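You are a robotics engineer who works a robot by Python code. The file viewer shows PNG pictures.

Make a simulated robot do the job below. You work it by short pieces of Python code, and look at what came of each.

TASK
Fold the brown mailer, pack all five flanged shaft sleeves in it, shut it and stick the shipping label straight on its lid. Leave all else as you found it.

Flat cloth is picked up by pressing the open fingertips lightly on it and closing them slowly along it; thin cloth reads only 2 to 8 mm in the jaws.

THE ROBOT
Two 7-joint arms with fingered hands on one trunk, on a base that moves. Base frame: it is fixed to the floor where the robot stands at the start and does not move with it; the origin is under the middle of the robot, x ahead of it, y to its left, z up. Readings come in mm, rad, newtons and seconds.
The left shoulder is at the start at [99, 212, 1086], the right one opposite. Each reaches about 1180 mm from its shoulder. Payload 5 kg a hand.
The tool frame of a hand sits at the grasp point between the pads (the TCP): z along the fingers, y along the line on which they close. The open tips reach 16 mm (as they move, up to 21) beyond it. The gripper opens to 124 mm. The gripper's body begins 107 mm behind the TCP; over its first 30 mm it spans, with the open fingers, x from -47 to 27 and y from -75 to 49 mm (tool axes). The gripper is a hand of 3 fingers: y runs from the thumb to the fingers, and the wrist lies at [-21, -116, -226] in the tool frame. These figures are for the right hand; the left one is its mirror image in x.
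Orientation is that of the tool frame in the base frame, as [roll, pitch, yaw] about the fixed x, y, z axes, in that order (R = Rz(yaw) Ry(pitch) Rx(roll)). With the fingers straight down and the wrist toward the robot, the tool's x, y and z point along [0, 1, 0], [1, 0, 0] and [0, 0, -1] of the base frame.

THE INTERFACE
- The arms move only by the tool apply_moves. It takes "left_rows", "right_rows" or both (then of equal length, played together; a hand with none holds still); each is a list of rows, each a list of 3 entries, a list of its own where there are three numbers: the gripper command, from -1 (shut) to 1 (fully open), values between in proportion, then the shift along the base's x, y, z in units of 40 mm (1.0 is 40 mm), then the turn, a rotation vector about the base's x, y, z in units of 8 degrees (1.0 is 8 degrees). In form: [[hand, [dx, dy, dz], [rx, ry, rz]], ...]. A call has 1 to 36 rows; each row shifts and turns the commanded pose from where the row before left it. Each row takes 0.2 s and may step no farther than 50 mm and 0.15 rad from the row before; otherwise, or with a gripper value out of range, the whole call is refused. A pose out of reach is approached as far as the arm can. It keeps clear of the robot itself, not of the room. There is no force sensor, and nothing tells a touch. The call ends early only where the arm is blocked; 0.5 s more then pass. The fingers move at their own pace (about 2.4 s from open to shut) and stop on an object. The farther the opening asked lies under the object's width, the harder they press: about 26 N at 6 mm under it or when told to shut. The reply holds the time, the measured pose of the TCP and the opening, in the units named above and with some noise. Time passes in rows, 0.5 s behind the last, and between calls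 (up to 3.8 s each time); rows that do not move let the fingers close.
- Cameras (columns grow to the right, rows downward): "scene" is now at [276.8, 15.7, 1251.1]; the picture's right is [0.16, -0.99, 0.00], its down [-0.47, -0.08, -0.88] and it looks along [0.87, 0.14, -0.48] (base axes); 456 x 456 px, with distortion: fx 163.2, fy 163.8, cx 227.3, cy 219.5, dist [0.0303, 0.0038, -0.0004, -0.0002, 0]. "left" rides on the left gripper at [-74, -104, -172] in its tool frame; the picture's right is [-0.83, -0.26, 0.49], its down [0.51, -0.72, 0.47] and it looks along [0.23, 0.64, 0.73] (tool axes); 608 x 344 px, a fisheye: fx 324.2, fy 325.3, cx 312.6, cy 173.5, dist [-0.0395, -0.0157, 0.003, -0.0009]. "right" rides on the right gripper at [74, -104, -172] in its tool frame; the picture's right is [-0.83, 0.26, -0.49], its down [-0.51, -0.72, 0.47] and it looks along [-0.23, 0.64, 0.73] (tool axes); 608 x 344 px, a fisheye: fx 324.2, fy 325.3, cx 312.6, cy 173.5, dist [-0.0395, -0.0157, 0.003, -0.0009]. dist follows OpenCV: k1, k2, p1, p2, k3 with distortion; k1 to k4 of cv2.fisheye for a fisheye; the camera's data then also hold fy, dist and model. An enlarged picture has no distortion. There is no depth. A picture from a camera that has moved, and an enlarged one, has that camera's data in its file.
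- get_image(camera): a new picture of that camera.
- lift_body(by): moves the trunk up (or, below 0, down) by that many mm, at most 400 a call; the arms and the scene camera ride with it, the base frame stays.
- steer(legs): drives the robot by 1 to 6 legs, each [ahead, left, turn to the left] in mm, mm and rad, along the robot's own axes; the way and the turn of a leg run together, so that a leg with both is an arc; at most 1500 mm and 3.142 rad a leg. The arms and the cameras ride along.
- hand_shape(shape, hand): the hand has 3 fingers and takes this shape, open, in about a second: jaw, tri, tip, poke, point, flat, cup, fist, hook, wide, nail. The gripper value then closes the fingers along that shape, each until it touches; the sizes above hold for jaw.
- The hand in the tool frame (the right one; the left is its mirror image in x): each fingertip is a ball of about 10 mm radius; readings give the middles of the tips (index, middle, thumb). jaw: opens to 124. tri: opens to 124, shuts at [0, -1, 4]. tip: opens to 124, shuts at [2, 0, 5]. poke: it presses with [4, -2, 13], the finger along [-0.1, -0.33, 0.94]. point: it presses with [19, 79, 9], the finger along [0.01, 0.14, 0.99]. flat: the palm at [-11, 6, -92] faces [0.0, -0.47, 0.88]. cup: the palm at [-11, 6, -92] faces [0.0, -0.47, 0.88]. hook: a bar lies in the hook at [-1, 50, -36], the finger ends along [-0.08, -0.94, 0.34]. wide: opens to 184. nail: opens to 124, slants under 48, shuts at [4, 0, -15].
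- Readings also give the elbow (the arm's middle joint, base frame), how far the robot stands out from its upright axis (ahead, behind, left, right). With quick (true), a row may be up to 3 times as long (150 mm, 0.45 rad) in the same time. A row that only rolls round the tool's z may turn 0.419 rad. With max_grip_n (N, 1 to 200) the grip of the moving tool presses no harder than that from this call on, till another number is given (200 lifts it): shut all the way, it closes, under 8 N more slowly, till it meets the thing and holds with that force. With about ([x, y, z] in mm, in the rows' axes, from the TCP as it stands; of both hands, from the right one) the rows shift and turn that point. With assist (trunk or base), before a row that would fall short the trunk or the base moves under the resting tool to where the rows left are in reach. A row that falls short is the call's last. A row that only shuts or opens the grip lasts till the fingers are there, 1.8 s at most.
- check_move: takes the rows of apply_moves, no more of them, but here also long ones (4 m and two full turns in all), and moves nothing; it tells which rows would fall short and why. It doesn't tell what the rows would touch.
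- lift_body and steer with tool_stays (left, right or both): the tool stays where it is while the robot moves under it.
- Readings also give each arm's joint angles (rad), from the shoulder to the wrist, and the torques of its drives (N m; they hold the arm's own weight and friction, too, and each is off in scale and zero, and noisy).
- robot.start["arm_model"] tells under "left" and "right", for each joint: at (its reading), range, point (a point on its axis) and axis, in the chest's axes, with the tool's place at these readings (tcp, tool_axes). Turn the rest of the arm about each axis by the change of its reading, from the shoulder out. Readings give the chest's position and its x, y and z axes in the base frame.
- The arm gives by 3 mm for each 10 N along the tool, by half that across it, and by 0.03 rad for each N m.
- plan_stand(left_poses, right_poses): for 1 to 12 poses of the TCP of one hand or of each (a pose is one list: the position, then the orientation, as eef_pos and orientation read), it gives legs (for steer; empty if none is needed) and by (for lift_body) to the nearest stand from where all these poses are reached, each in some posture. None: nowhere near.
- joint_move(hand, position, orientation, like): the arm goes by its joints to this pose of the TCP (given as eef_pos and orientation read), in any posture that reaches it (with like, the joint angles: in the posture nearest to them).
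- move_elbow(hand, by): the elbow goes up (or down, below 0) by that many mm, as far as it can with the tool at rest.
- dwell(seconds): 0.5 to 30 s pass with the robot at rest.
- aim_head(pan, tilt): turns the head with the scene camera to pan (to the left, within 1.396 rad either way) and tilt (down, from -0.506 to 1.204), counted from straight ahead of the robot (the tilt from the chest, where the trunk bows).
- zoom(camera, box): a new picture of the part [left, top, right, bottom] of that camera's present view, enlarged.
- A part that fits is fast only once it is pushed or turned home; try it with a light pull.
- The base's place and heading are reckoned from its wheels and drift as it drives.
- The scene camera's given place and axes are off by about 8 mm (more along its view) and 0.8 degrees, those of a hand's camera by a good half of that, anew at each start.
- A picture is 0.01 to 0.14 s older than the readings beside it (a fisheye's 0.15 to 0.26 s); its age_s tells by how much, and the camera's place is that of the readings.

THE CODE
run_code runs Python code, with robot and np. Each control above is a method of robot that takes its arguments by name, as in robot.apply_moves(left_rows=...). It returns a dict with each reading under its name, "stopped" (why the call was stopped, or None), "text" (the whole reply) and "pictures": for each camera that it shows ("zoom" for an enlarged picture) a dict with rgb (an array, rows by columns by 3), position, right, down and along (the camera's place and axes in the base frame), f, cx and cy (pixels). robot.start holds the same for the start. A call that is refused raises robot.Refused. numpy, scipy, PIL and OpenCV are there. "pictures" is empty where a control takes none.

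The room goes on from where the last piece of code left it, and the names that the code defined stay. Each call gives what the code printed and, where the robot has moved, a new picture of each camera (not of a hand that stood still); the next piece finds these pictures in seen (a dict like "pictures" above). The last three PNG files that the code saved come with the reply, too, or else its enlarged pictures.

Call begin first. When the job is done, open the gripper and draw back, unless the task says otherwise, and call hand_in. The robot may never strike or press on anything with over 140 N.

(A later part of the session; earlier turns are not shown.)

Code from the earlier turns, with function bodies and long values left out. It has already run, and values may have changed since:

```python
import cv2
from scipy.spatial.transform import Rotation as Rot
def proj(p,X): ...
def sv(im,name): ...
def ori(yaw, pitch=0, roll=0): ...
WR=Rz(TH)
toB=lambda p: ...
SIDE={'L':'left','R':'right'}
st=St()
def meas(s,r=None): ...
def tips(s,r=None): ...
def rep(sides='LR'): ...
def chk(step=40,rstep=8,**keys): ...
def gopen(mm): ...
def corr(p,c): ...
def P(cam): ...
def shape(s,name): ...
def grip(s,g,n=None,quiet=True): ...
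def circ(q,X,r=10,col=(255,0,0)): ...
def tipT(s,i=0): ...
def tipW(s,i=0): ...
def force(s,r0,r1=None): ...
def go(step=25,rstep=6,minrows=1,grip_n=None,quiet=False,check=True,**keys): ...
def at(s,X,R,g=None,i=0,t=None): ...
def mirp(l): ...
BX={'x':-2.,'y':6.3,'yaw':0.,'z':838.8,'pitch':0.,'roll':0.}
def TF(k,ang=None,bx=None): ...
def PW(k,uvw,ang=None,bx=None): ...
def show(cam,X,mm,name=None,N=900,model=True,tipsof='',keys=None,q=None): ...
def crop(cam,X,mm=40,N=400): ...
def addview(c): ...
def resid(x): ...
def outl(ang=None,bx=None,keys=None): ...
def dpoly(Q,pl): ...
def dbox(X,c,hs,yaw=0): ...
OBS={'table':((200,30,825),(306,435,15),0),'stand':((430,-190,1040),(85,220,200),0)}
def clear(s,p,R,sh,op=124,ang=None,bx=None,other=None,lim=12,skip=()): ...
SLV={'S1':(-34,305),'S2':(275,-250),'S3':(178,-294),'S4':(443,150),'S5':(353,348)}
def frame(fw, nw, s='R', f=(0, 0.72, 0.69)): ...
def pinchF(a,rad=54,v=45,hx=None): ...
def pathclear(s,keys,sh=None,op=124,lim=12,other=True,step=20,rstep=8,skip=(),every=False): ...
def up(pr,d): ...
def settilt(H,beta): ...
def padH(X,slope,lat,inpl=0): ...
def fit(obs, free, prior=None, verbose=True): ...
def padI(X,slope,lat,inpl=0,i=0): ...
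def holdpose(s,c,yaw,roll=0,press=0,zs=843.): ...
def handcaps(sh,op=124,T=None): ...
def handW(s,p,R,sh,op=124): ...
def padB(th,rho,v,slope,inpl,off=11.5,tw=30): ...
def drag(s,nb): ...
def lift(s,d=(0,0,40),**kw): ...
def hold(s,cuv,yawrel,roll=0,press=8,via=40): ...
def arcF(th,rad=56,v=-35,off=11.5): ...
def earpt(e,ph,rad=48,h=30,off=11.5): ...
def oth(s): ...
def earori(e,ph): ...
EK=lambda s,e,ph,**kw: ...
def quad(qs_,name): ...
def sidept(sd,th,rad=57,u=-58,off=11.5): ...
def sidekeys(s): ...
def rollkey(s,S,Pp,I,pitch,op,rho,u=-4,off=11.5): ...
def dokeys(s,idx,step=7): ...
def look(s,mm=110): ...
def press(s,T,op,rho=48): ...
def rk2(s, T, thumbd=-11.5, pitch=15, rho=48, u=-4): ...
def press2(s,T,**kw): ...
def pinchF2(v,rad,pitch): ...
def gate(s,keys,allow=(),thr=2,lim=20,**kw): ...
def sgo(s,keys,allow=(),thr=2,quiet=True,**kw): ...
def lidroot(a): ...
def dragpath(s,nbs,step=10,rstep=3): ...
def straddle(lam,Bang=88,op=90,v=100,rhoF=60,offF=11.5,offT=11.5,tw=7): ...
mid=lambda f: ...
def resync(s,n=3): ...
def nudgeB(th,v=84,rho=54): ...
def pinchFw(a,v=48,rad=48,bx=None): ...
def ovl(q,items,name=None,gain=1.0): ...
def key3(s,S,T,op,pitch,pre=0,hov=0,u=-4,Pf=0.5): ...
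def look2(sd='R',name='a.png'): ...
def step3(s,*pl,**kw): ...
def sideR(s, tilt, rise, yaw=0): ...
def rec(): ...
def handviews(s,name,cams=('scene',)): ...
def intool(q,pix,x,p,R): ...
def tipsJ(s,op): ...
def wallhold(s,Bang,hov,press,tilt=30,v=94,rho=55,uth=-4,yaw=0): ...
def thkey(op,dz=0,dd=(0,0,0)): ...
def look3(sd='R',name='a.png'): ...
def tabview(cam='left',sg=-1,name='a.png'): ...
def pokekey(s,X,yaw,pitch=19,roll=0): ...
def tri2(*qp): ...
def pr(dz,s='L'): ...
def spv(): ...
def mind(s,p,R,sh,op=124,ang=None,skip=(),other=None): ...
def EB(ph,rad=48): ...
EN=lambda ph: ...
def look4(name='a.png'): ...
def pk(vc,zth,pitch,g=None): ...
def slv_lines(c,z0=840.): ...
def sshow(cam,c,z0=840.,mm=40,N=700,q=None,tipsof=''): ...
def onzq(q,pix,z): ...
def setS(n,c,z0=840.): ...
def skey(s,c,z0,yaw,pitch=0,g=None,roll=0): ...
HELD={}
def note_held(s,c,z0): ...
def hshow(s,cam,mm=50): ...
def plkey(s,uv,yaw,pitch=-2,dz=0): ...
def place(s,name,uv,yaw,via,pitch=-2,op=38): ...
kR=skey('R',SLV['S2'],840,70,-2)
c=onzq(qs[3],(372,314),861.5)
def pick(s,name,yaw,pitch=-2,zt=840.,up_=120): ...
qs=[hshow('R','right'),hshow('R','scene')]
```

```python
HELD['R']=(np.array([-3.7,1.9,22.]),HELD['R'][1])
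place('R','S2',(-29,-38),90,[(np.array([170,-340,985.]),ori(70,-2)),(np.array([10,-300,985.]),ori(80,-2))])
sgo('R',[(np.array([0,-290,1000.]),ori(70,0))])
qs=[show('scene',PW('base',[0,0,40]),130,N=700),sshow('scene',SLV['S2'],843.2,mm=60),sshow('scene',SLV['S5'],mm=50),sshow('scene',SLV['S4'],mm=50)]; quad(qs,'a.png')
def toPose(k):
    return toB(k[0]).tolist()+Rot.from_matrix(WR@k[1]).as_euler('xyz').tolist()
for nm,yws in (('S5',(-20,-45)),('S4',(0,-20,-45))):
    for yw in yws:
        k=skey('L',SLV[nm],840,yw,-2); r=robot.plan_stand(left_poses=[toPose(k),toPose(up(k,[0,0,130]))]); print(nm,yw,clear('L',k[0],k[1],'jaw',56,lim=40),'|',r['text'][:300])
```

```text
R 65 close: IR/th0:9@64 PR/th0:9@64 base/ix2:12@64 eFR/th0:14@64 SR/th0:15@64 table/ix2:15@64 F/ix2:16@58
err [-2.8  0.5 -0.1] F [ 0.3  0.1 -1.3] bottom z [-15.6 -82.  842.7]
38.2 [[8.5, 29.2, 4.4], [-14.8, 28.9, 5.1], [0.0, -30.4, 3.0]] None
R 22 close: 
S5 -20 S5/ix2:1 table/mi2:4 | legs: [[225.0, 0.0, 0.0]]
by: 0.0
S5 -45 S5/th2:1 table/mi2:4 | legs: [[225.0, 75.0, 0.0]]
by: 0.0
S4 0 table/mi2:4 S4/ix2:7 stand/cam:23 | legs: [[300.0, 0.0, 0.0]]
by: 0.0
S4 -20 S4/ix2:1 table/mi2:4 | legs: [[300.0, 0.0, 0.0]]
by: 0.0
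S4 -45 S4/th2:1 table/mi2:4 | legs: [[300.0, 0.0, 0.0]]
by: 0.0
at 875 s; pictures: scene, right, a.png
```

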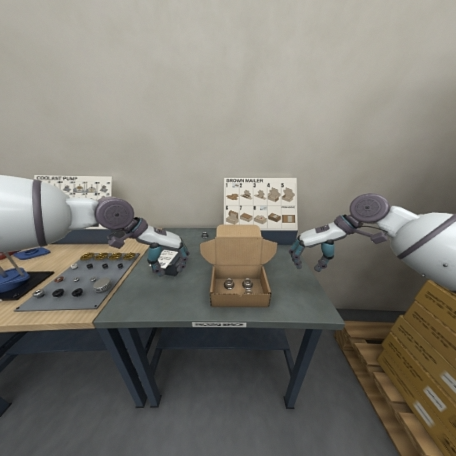

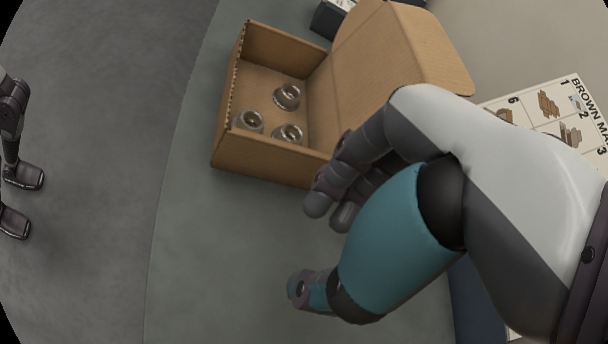

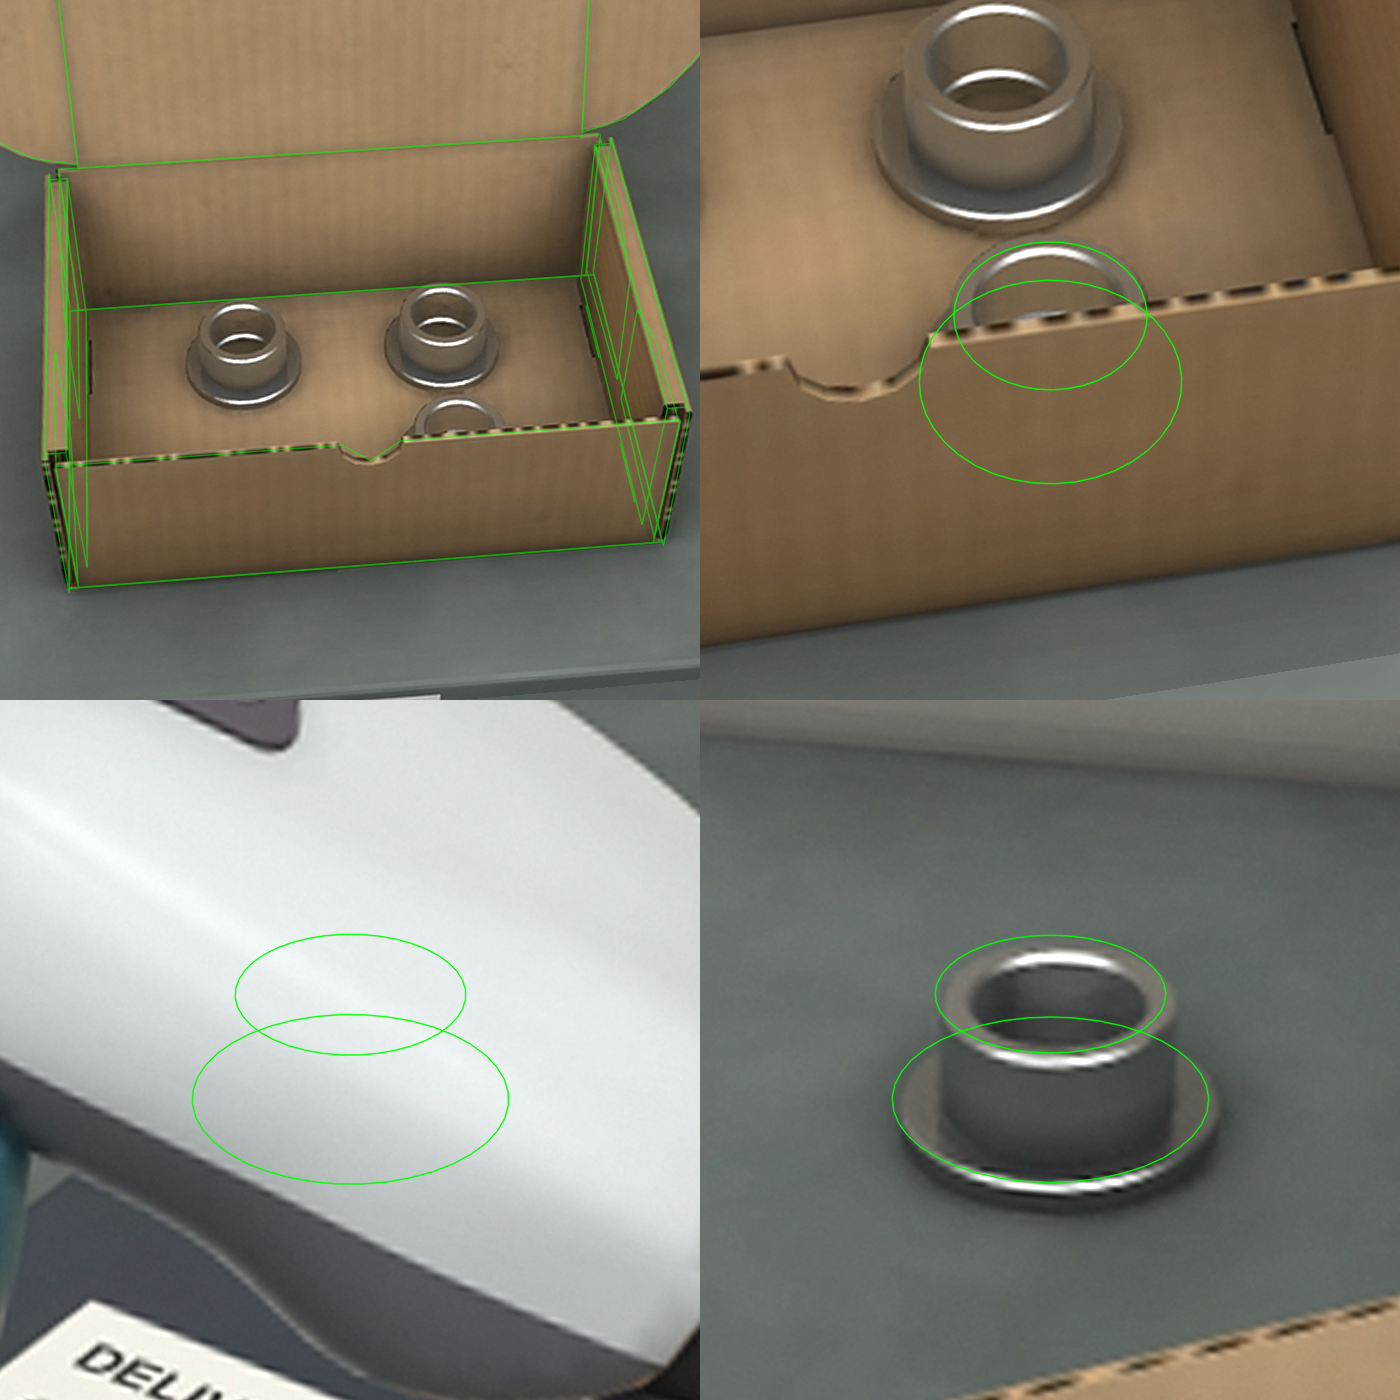

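```python
sgo('R',[(np.array([-60,-330,1000.]),ori(125,15))])
p=P('right'); sv(cv2.resize(np.asarray(p['rgb']).astype('uint8'),None,fx=2,fy=2,interpolation=cv2.INTER_CUBIC),'b.png')
q=crop('right',np.array([-650,0,450.]),650,900); im=q['rgb'].copy()
for u in (-720,-620,-520,-420):
    L_=np.c_[np.full(20,u),np.full(20,-100.),np.linspace(0,1000,20)]; cv2.polylines(im,[np.round(proj(q,L_)).astype('int32')],False,(0,255,0),1)
for z in (0,400,840):
    L_=np.c_[np.linspace(-820,-420,20),np.full(20,-100.),np.full(20,z)]; cv2.polylines(im,[np.round(proj(q,L_)).astype('int32')],False,(255,255,0),1)
sv(im,'a.png')
k=skey('L',SLV['S5'],840,-20,-2); chk(L=[up(k,[-100,0,170]),up(k,[0,0,130]),k])
```

```text
R 15 close: 
left hand would fall short: row 14 (row 14: the arm is stretched; short by 31.0 mm and 0.0 rad; the last pose is in reach with the trunk moved by -50.0 mm; with assist the robot looks for a place from which the rows are in reach)
left fingertips at the last pose, as now bent (base frame): [[1083.0, 396.0, 857.0], [1085.0, 420.0, 857.0], [1025.0, 412.0, 860.0]]
at 877 s; pictures: scene, right, b.png, a.png
```

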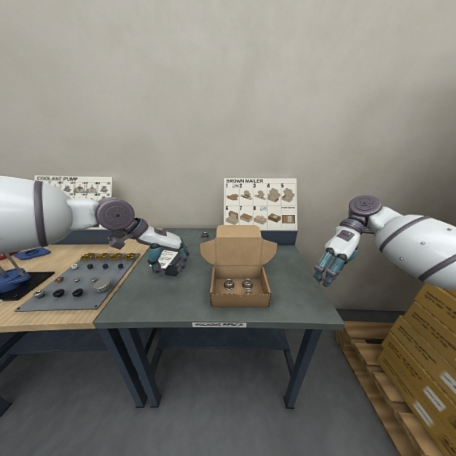

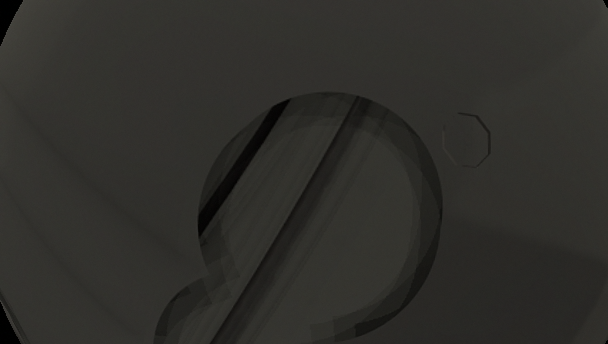

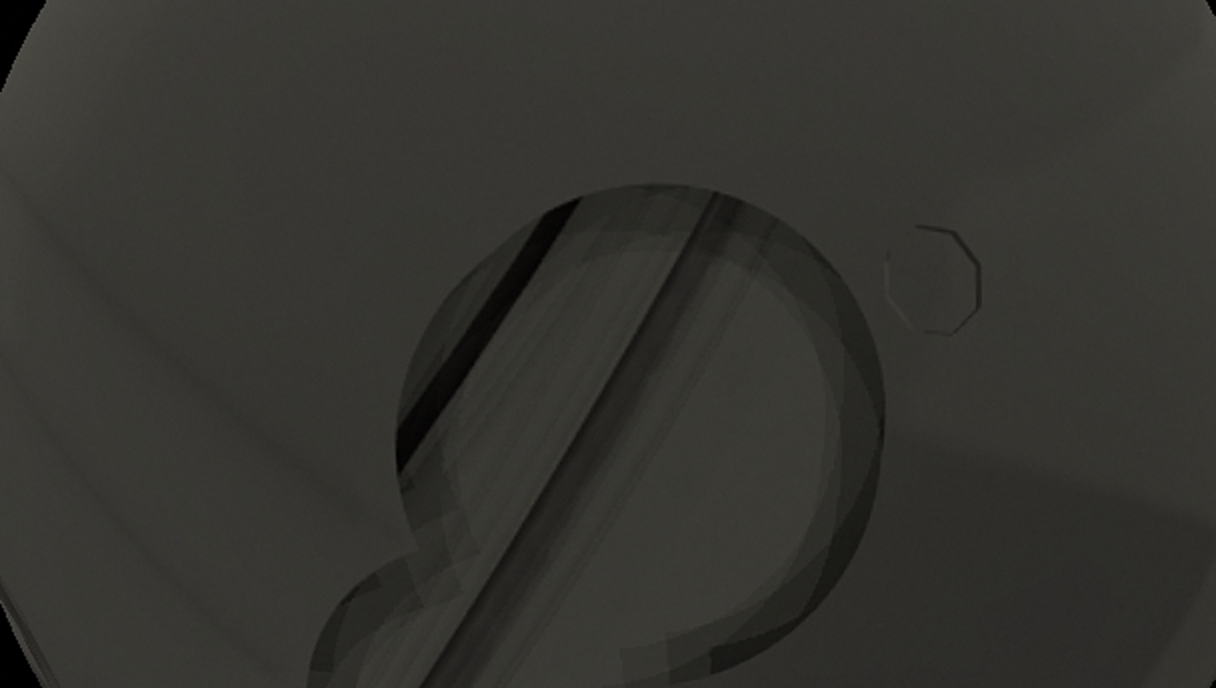

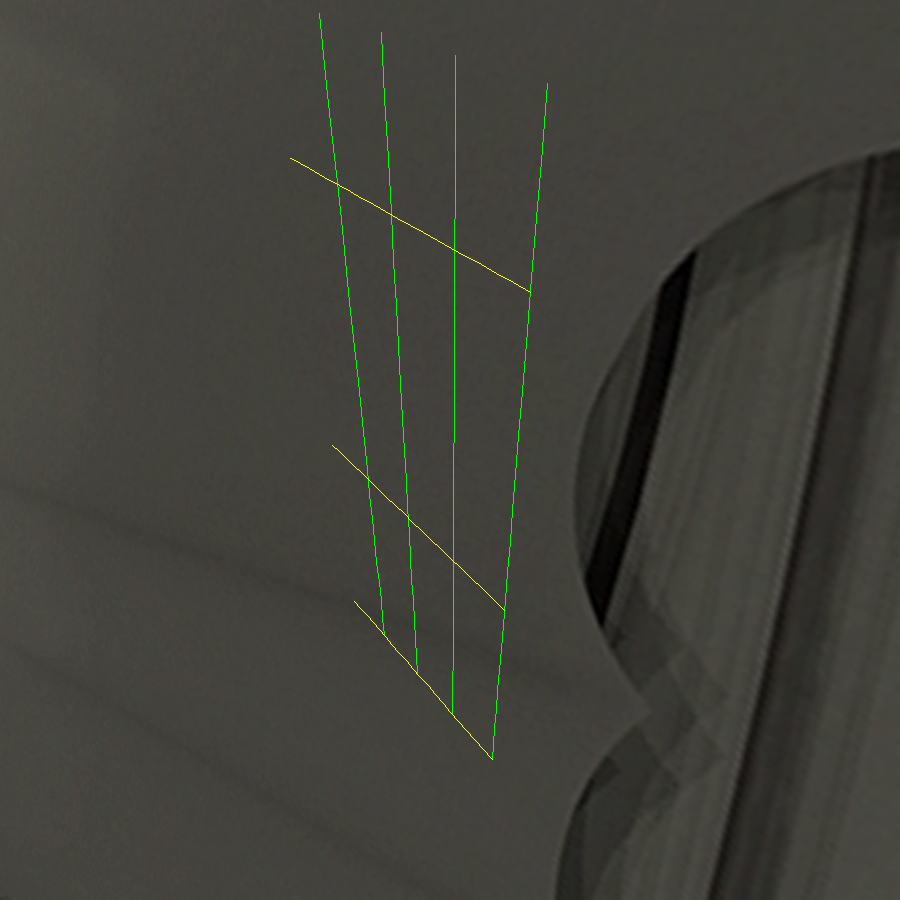

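```python
rep('R')
sgo('R',[(np.array([-60,-330,1000.]),ori(95,10))])
q=crop('right',np.array([-600,0,400.]),600,900); im=q['rgb'].copy()
for u in (-720,-620,-520,-420):
    L_=np.c_[np.full(20,u),np.full(20,-100.),np.linspace(0,1000,20)]; cv2.polylines(im,[np.round(proj(q,L_)).astype('int32')],False,(0,255,0),1)
for z in (0,400,840):
    L_=np.c_[np.linspace(-820,-420,20),np.full(20,-100.),np.full(20,z)]; cv2.polylines(im,[np.round(proj(q,L_)).astype('int32')],False,(255,255,0),1)
sv(im,'a.png')
k=skey('L',SLV['S4'],840,-15,-2)
for d in (100,140,180):
    print(d); chk(L=[up(k,[-100-d,40,200]),up(k,[-d,0,130]),up(k,[-d,0,0])])
```

```text
R jaw p [ -63.1 -327.6  999.8] ypr [125.2  14.9  -0.3] err [-3.1  2.4 -0.2] rerr [ 0.1 -0.3  0.2] open 38.5 elb [-366.2 -569.9 1093.5]
   q [1.52, 0.93, -0.82, 1.43, 2.15, -1.92, -1.54] tau [37.45, 14.85, 16.17, 6.68, 1.22, -0.02, 0.08]
R 8 close: 
100
every row is in reach
left fingertips at the last pose, as now bent (base frame): [[1122.0, 204.0, 856.0], [1123.0, 228.0, 856.0], [1064.0, 215.0, 859.0]]
140
every row is in reach
left fingertips at the last pose, as now bent (base frame): [[1083.0, 194.0, 856.0], [1084.0, 218.0, 856.0], [1024.0, 205.0, 859.0]]
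180
every row is in reach
left fingertips at the last pose, as now bent (base frame): [[1045.0, 185.0, 856.0], [1045.0, 209.0, 856.0], [986.0, 195.0, 859.0]]
at 879 s; pictures: scene, right, a.png
```

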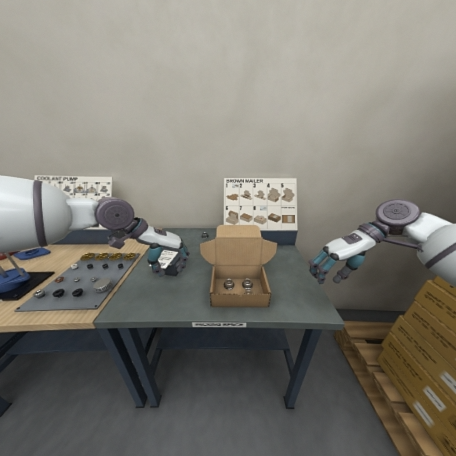

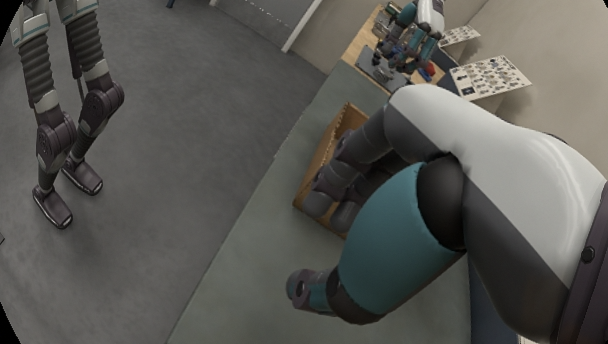

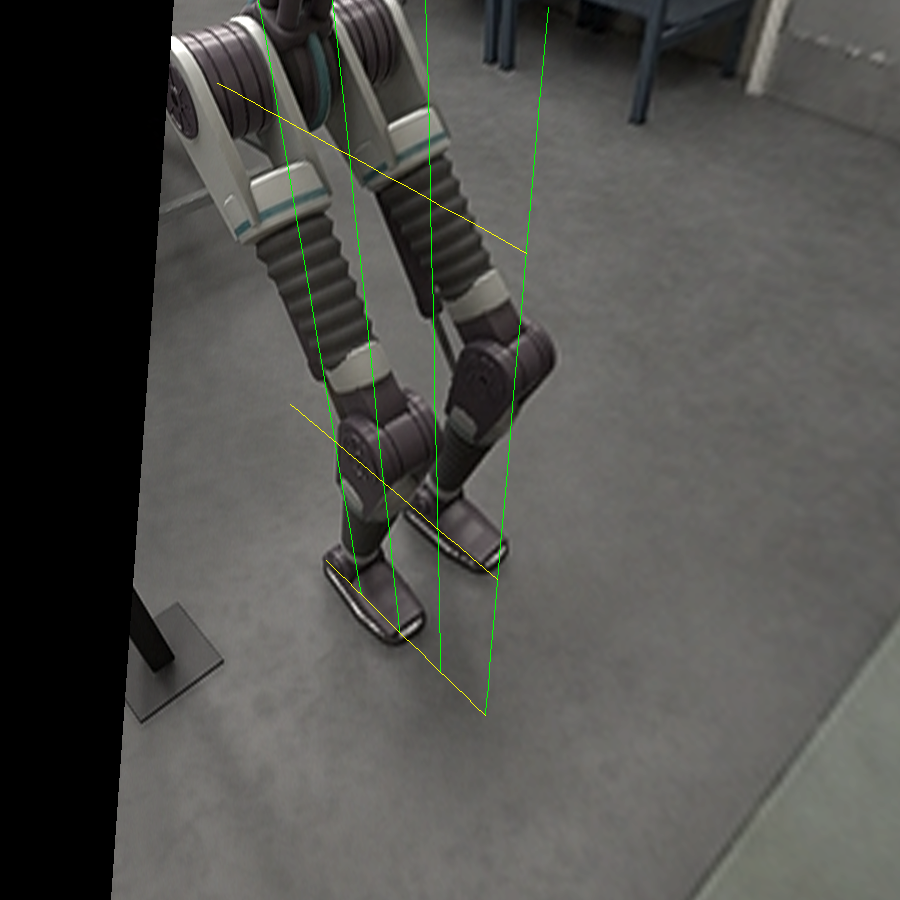

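```python
sgo('L',[(np.array([-30,270,1040.]),ori(-45,-2))]); sgo('R',[(np.array([-60,-340,1010.]),ori(75,5))]); grip('L',gopen(56))
r=robot.steer(legs=[[130,0,0]]); st.last=r; print(r['stopped'],r['robot x, y, heading'] if 'robot x, y, heading' in r else r['text'])
resync('L'); resync('R'); rep()
k=skey('L',SLV['S5'],840,-30,-2)
sgo('L',[up(k,[-120,0,180]),up(k,[-10,0,120]),up(k,[0,0,50])],step=20)
qs=[show('scene',PW('base',[0,0,40]),130,N=700),show('right',PW('base',[0,0,40]),150,N=700),sshow('scene',SLV['S5'],mm=50),sshow('left',SLV['S5'],mm=50)]; quad(qs,'a.png')
```

```text
L 9 close: 
R 6 close: 
None [219.7, -147.0, 0.245]
L jaw p [  95.   269.5 1041.6] ypr [-45.   -2.   -0.1] err [-0.  -0.   0.1] rerr [-0. -0.  0.] open 54.7 elb [-308.7  638.8 1323.1]
   q [2.53, 1.13, -2.07, 1.96, 1.75, -0.83, -0.03] tau [33.25, -11.09, 16.13, -1.22, 0.13, 1.51, 0.29]
R jaw p [  64.6 -339.1 1009.2] ypr [75.2  5.   0.1] err [0. 0. 0.] rerr [ 0. -0.  0.] open 38.5 elb [-347.9 -645.2 1140.1]
   q [1.42, 1.22, -0.79, 1.8, 1.94, -1.28, -0.85] tau [28.34, 19.98, 18.54, 3.03, 0.93, 0.86, 0.1]
L 37 close:
at 892 s; pictures: scene, right, left, a.png
```

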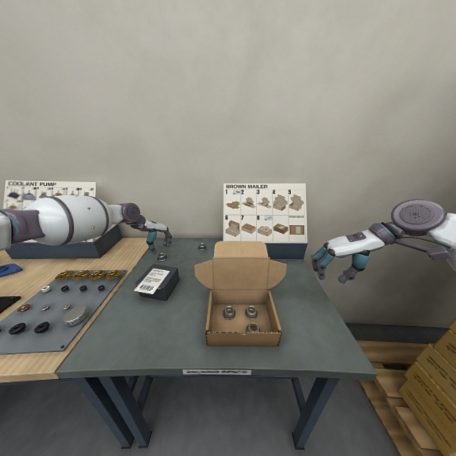

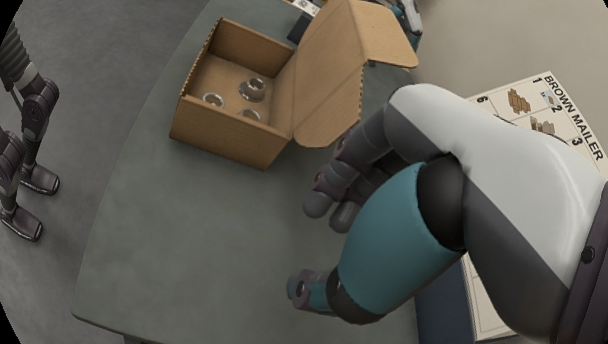

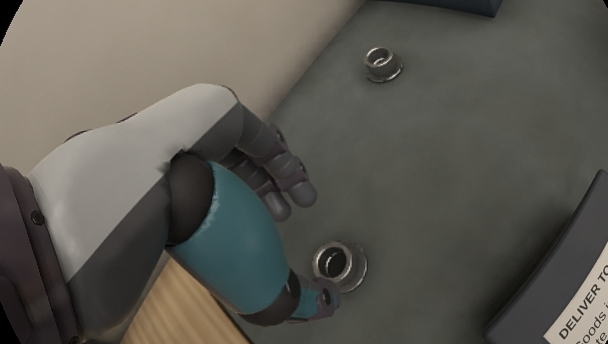

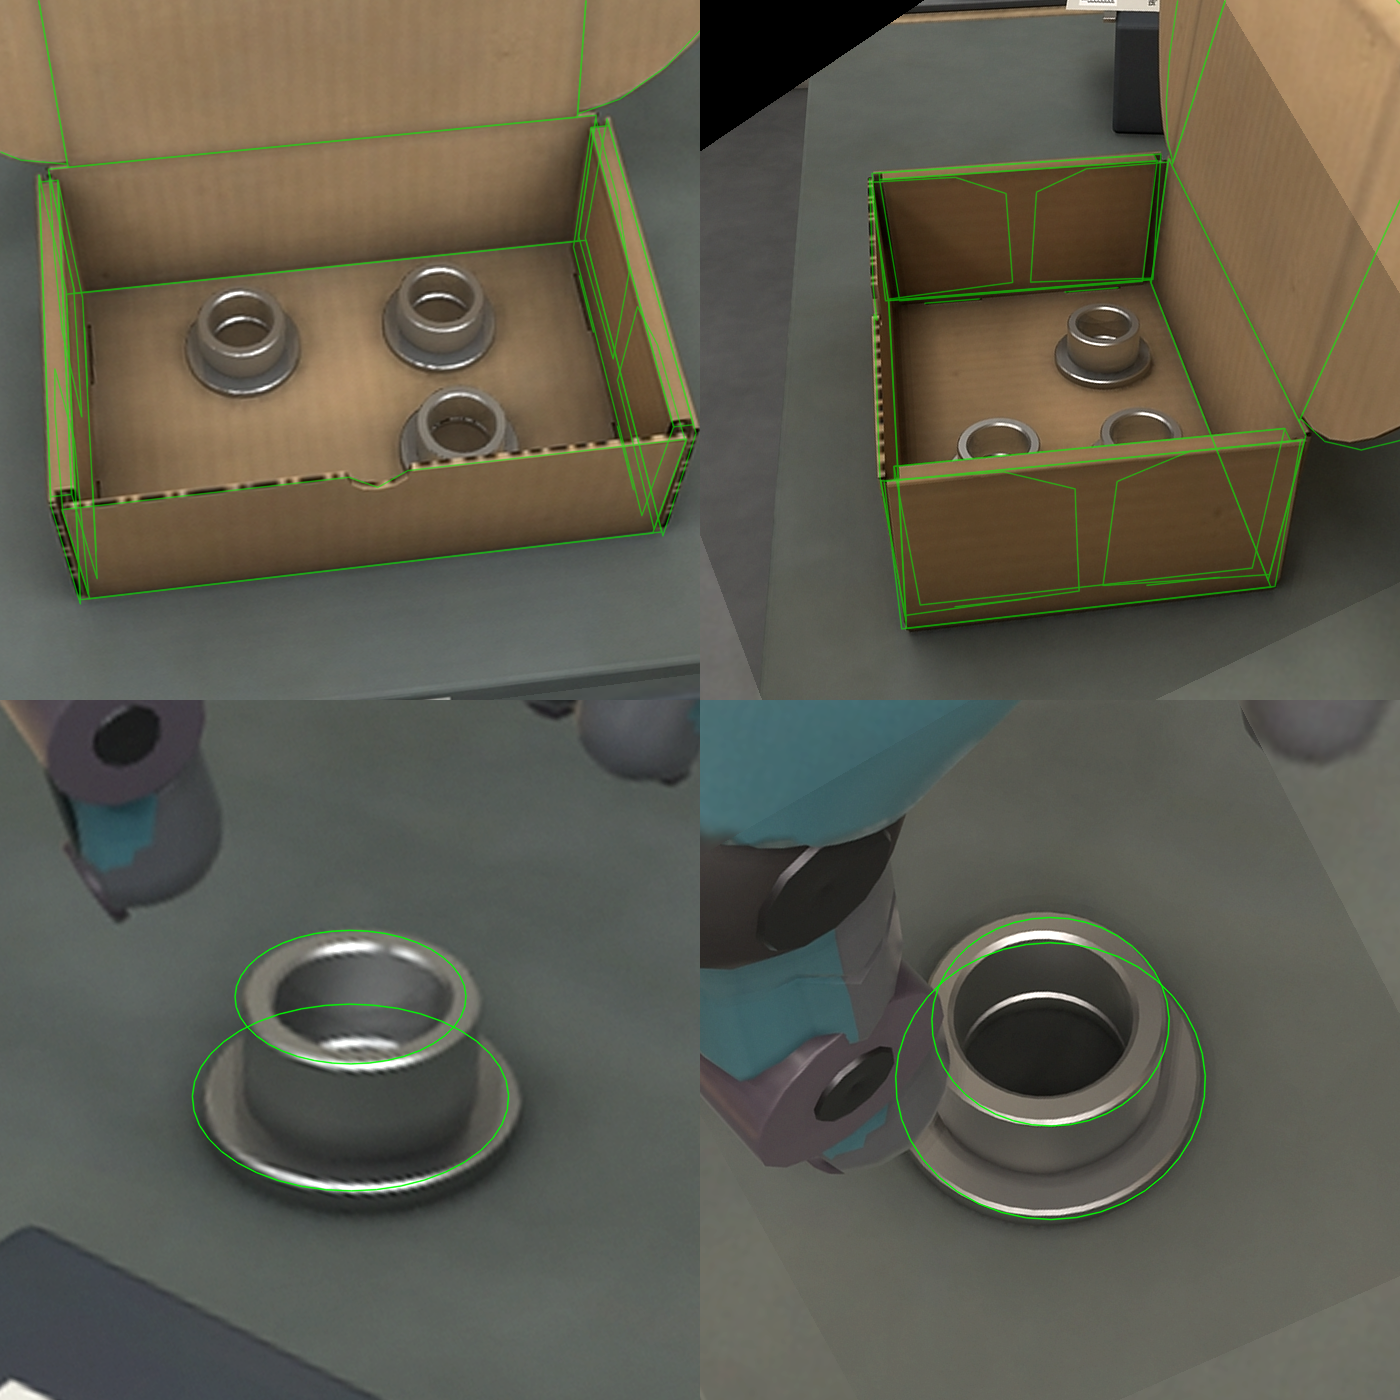

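```python
c=onzq(qs[3],(342,317),861.5); print(c); setS('S5',c)
pick('L','S5',-30,up_=170)
qa=hshow('L','left'); assert 20<st.last['left_opening']<30
HELD['L']=(np.array([3.7,2.,HELD['L'][0][2]]),HELD['L'][1])
place('L','S5',(-29,38),-90,[(np.array([130,280,1030.]),ori(-55,-2)),(np.array([-10,200,1010.]),ori(-80,-2))])
sgo('L',[(np.array([-10,210,1020.]),ori(-75,-2))])
qs=[qa,show('scene',PW('base',[0,0,20]),110,N=700,model=False),show('left',PW('base',[0,0,20]),110,N=700,model=False),show('right',PW('base',[0,0,20]),110,N=700,model=False)]; quad(qs,'a.png')
```

```text
[353.  349.1 861.5]
L 6 close: table/ix2:7@5 S5/ix2:8@4
err [ 1.5  0.8 -0.5] tips z [853.1 853.2 857.3]
28.1 [[-7.5, 19.9, 4.7], [16.3, 24.1, 5.3], [-0.3, -25.1, 4.0]] None
L open 26.9 held at [ 5.4  0.4 20.9]
opening 21.4
L 73 close: IL/th0:7@72 PL/th0:7@72 base/mi2:11@72 SL/th0:13@72 eFL/th0:13@72 S2/mi1:14@72 table/mi2:14@72 F/ix2:17@66
err [ 1.6 -2.2 -2.2] F [ 0.  -0.1 -3.3] bottom z [-14.2  -6.2 843.8]
38.4 [[-8.4, 29.1, 4.5], [15.6, 29.2, 4.5], [0.1, -30.6, 4.3]] None
L 23 close:
at 918 s; pictures: scene, left, a.png
```

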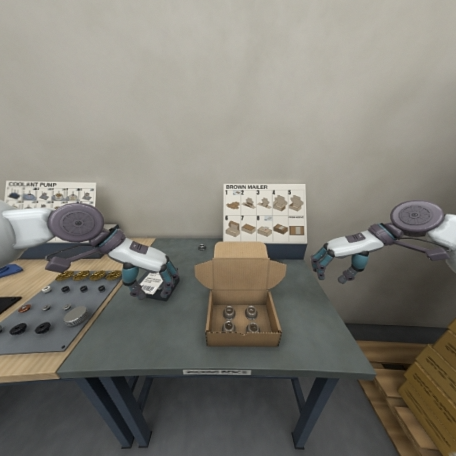

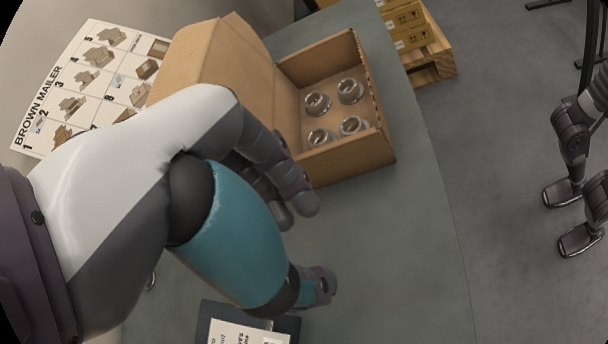

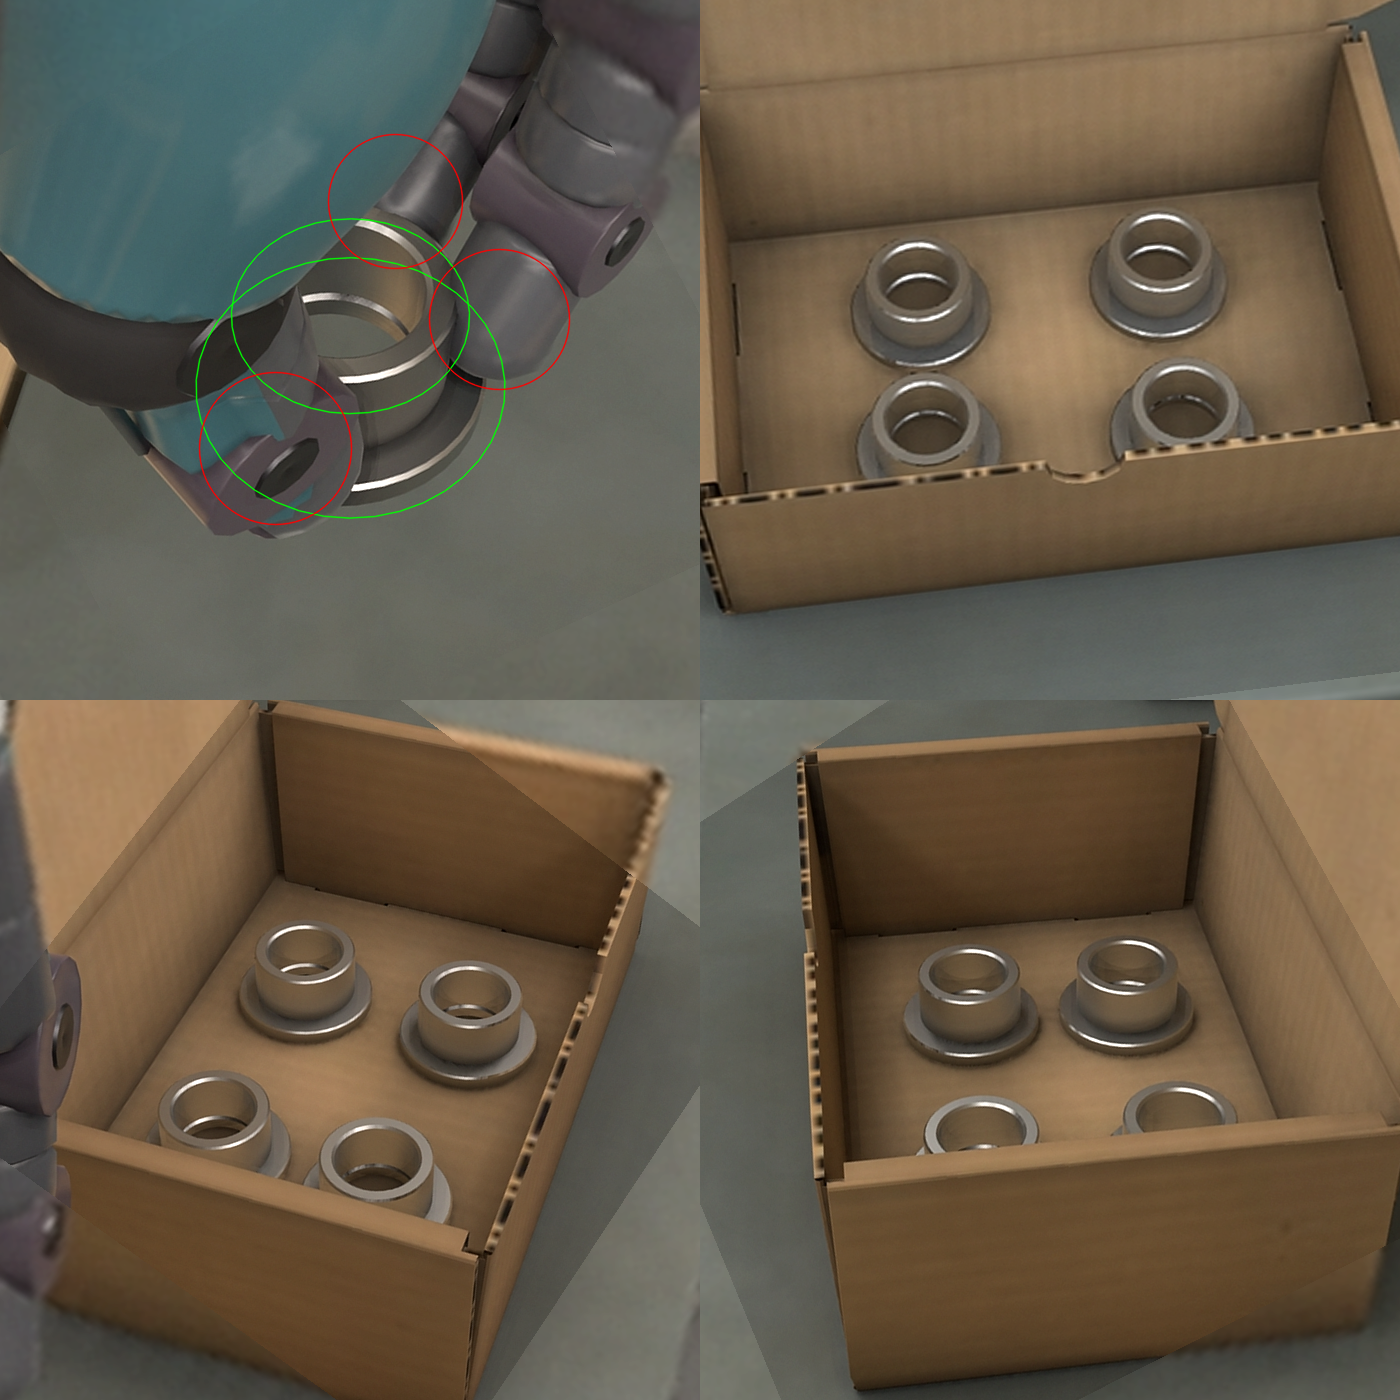

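```python
Rb,tb=TF('base')
for n,a,b,c in [('S1',(220,276),(214,412),(426,264)),('S3',(461,243),(305,250),(479,421)),('S5',(225,420),(376,462),(269,272)),('S2',(485,399),(471,294),(281,433))]:
    X,e=tri2((qs[1],a),(qs[2],b),(qs[3],c)); print(n,((X-tb)@Rb).round(1),e); setS(n,X,843.2)
C=np.array([SLV[n] for n in('S1','S2','S3','S5')])
from scipy.optimize import minimize
o=minimize(lambda x:-np.linalg.norm(C-x,axis=1).min(),C.mean(0),method='Nelder-Mead'); print(o.x-tb[:2],-o.fun)
CC=o.x
for sh in ('jaw','tip'):
  for yw in (-90,-60,-30,0):
    k=skey('L',CC,843.2,yw,0); print(sh,yw,clear('L',k[0],k[1],sh,38,lim=14,skip=('base','table')))
```

```text
S1 [30.8 39.  21.6] [1.7, 2.3, 1.0]
S3 [ 32.7 -40.6  21.6] [2.2, 2.1, 0.2]
S5 [-22.1  42.2  21.6] [1.0, 1.8, 1.2]
S2 [-26.4 -38.2  21.8] [1.8, 2.2, 0.4]
[ 4.7 -1.4] 48.11552650952058
jaw -90 S3/mi2:-10 S2/ix2:-5 S5/th2:-2 S1/th2:4
jaw -60 S3/mi2:-9 S5/th2:-8 S2/ix2:10 B/mi0:11 lid/mi0:12
jaw -30 S3/ix2:-10 B/mi0:-7 lid/mi0:-4 S5/th2:5
jaw 0 B/mi0:-8 lid/mi0:-5 S1/mi2:2 S3/ix2:3 S2/th2:8 F/th0:13
tip -90 S2/ix1:-2 S5/th2:-2 S1/th2:4 S3/ix2:8
tip -60 S5/th2:-7 S3/ix2:-7
tip -30 S3/ix1:-4 S5/th2:5 B/mi0:14 lid/mi0:14
tip 0 S3/ix1:4 S2/th2:8 B/ix0:10 lid/ix0:12 F/th0:14
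at 918 s; pictures: none, as the robot has not moved
```

```python
sgo('L',[(np.array([60,270,1030.]),ori(-40,0))])
shape('L','tip'); st.last=robot.dwell(seconds=.5); print(st.last['left_fingertips']); grip('L',gopen(54),quiet=False)
def tkey(c,z0,yaw,pitch=0):
    R=ori(yaw,pitch); return (np.array([c[0],c[1],z0+15.5])-R@[-1.,-.5,4.5],R)
k=tkey(SLV['S4'],840,-15)
sgo('L',[up(k,[-170,70,180]),up(k,[-30,10,120]),up(k,[0,0,45])],step=20)
qs=[sshow('scene',SLV['S4'],mm=50),sshow('left',SLV['S4'],mm=50)]; quad(qs,'a.png')
```

```text
L 10 close: 
[[0.3, 71.5, 2.3], [12.3, -3.8, -56.6], [-0.1, -73.2, 2.0]]
52.8 [[0.1, 34.5, 4.7], [12.9, -3.8, -57.1], [-0.7, -36.9, 4.0]] None
L 48 close:
at 929 s; pictures: scene, left, a.png
```

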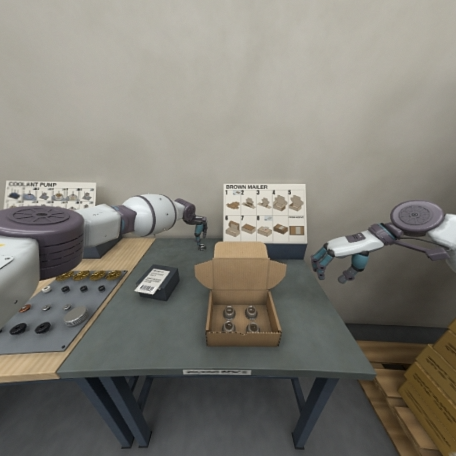

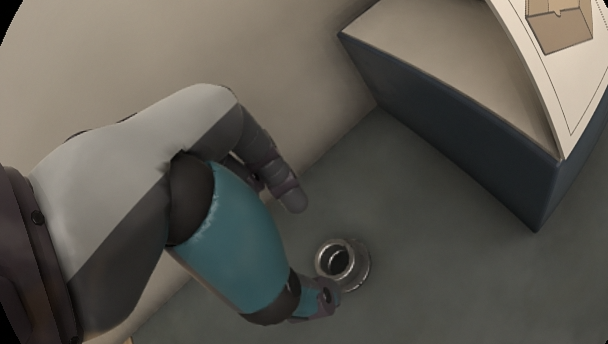

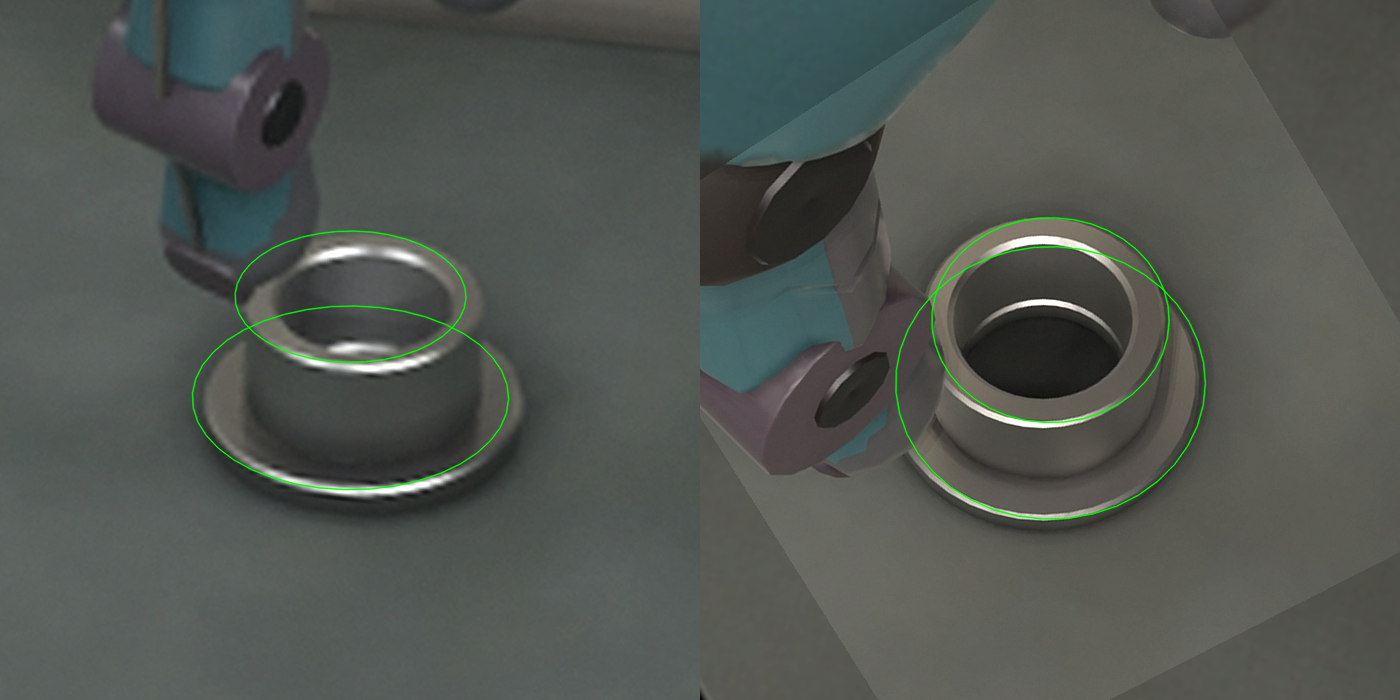

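```python
c=onzq(qs[1],(345,322),861.5); print(c); setS('S4',c)
def tkey(c,z0,yaw,pitch=0):
    R=ori(yaw,pitch); return (np.array([c[0],c[1],z0+15.5])-R@[-.3,-.8,4.5],R)
k=tkey(SLV['S4'],840,-15)
sgo('L',[up(k,[0,0,25]),up(k,[0,0,4])],step=10); st.last=robot.dwell(seconds=.5); e=meas('L')[0]-st.cmd['L'][0]
go(L=[up(k,-e*[.7,.7,.8])],step=3,quiet=True); st.last=robot.dwell(seconds=.5); p,R=meas('L'); print(e.round(1),tips('L').round(1),(np.r_[SLV['S4'],840]-p)@R)
qa=sshow('left',SLV['S4'],mm=50,tipsof='L')
grip('L',-1,n=12,quiet=False); st.last=robot.dwell(seconds=.5); note_held('L',SLV['S4'],840)
lift('L',(0,0,14),step=7)
qs=[qa,sshow('scene',SLV['S4'],854,mm=50),hshow('L','left'),hshow('L','scene')]; quad(qs,'a.png'); print(st.last['left_opening'])
```

```text
[441.9 150.3 861.5]
L 6 close: table/ix2:8@5 S4/th2:11@4
[ 1.4 -1.6 -1.1] [[477.5 142.9 853.1]
 [441.7 164.5 915.9]
 [405.1 161.  854.5]] [-1.  -0.1 18.8]
28.0 [[-1.7, 23.4, 4.5], [12.9, -5.0, -62.7], [0.7, -23.9, 3.8]] None
L open 27.0 held at [-1.  -0.1 18.9]
27.1
at 935 s; pictures: scene, left, a.png
```

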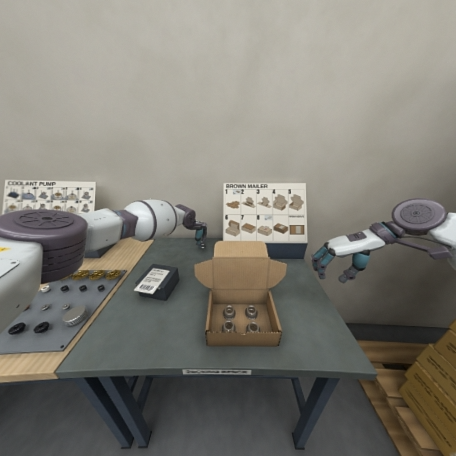

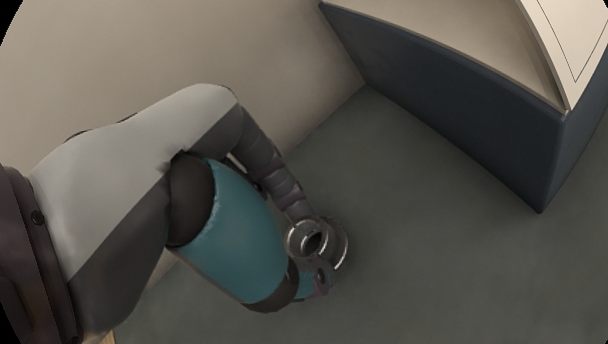

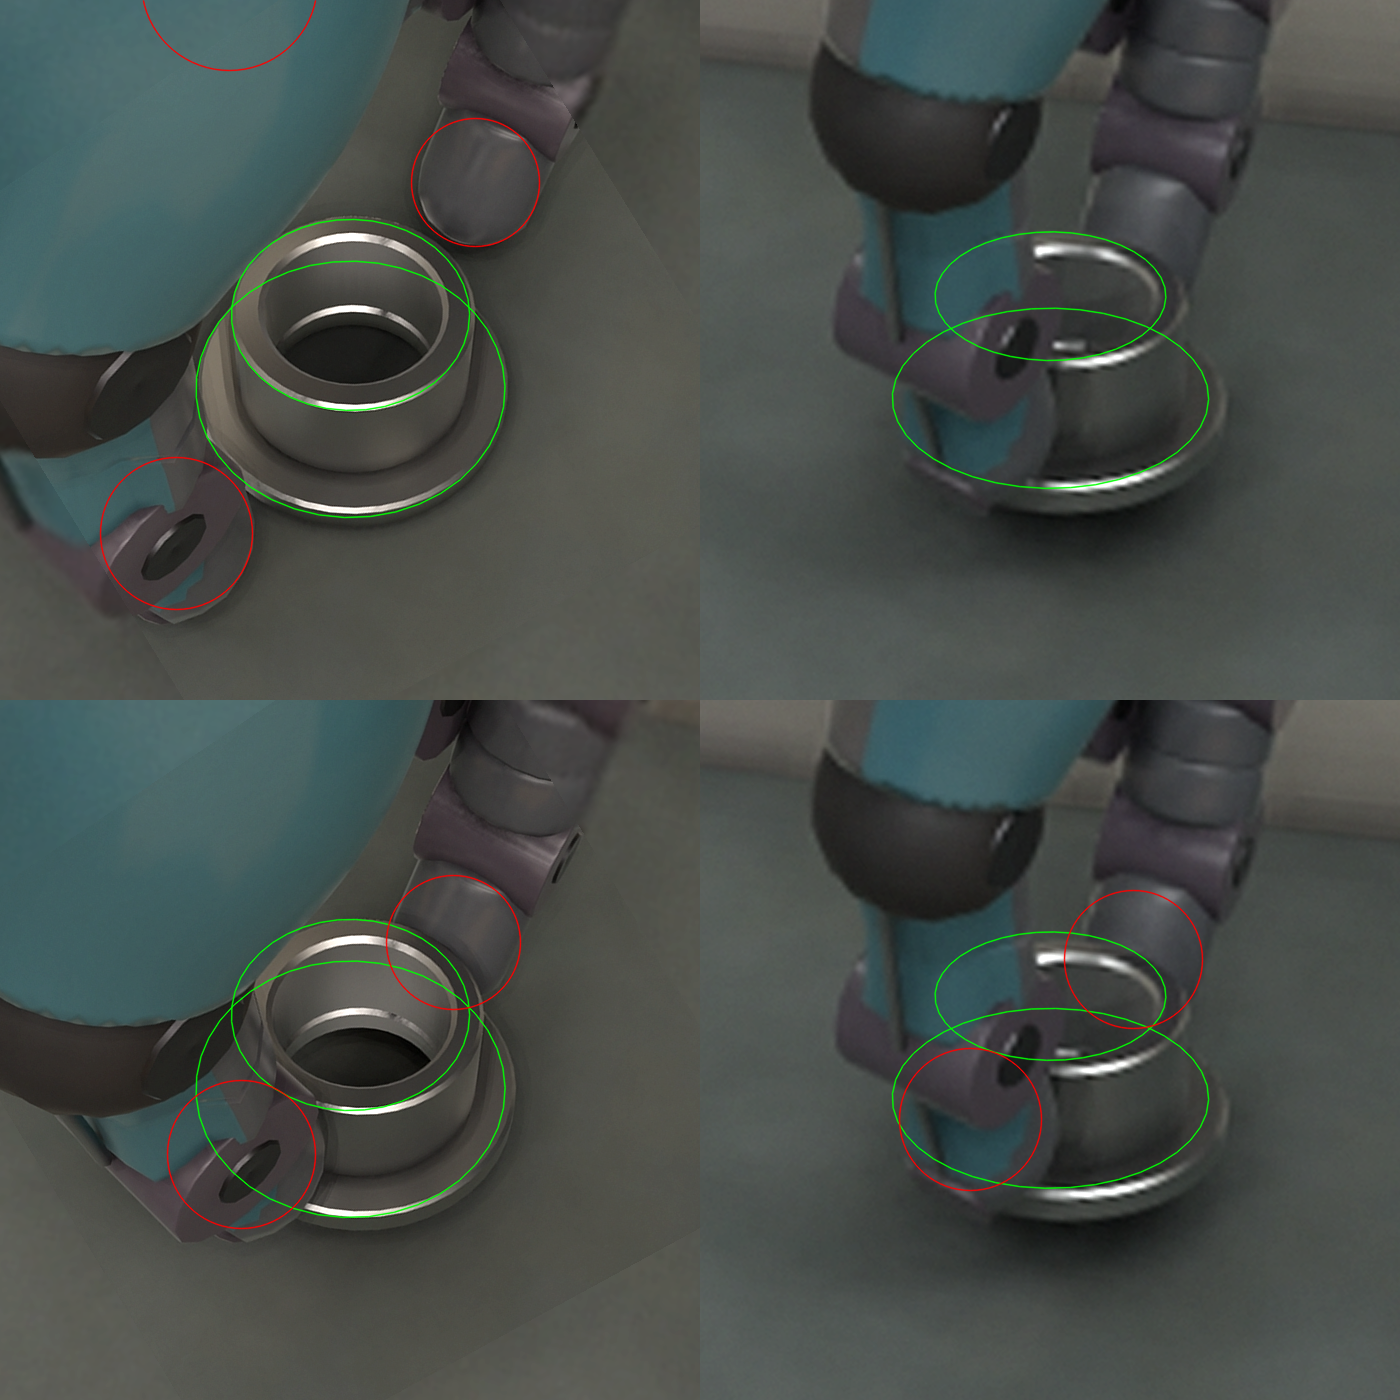

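```python
OBS.pop('S4'); HELD['L']=(np.array([-2.2,0.2,18.9]),HELD['L'][1])
uv=CC-tb[:2]; k=plkey('L',uv,-4,0); p,R=st.cmd['L']
K=[(p+[-20,10,100],R),(np.array([250,230,1000.]),ori(-30,0)),(np.array([30,190,990.]),ori(-40,0)),(np.array([5,60,975.]),ori(-25,0)),up(k,[-4,0,100]),up(k,[-2,0,34])]
st.grip['L']=gopen(28); gate('L',K); st.grip['L']=-1
chk(L=K+[k])
```

```text
L 85 close: lid/ix0:18@84
every row is in reach
left fingertips at the last pose, as now bent (base frame): [[854.0, -48.0, 855.0], [824.0, -38.0, 931.0], [806.0, -55.0, 856.0]]
at 935 s; pictures: scene
```

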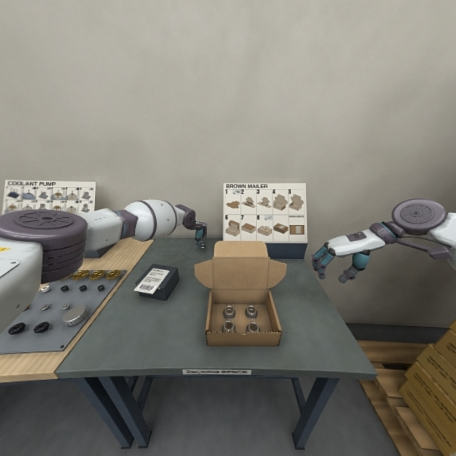

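```python
go(L=K,step=22,quiet=True); st.last=robot.dwell(seconds=.5); print(st.last['left_opening']); p,R=meas('L'); print(((p+R@HELD['L'][0]-tb)@Rb).round(1),uv)
qs=[hshow('L','left',70),hshow('L','right',70)]
for q in qs:
    for n in('S1','S2','S3','S5'):
        for l in slv_lines(SLV[n],843.2)[1:]: cv2.polylines(q['ov'],[np.round(proj(q,l)*8).astype('int32')],True,(255,255,0),1,cv2.LINE_AA,3)
quad(qs,'a.png')
```

```text
27.0
[ 1.9  0.3 34.7] [ 4.7 -1.4]
at 945 s; pictures: scene, left, a.png
```

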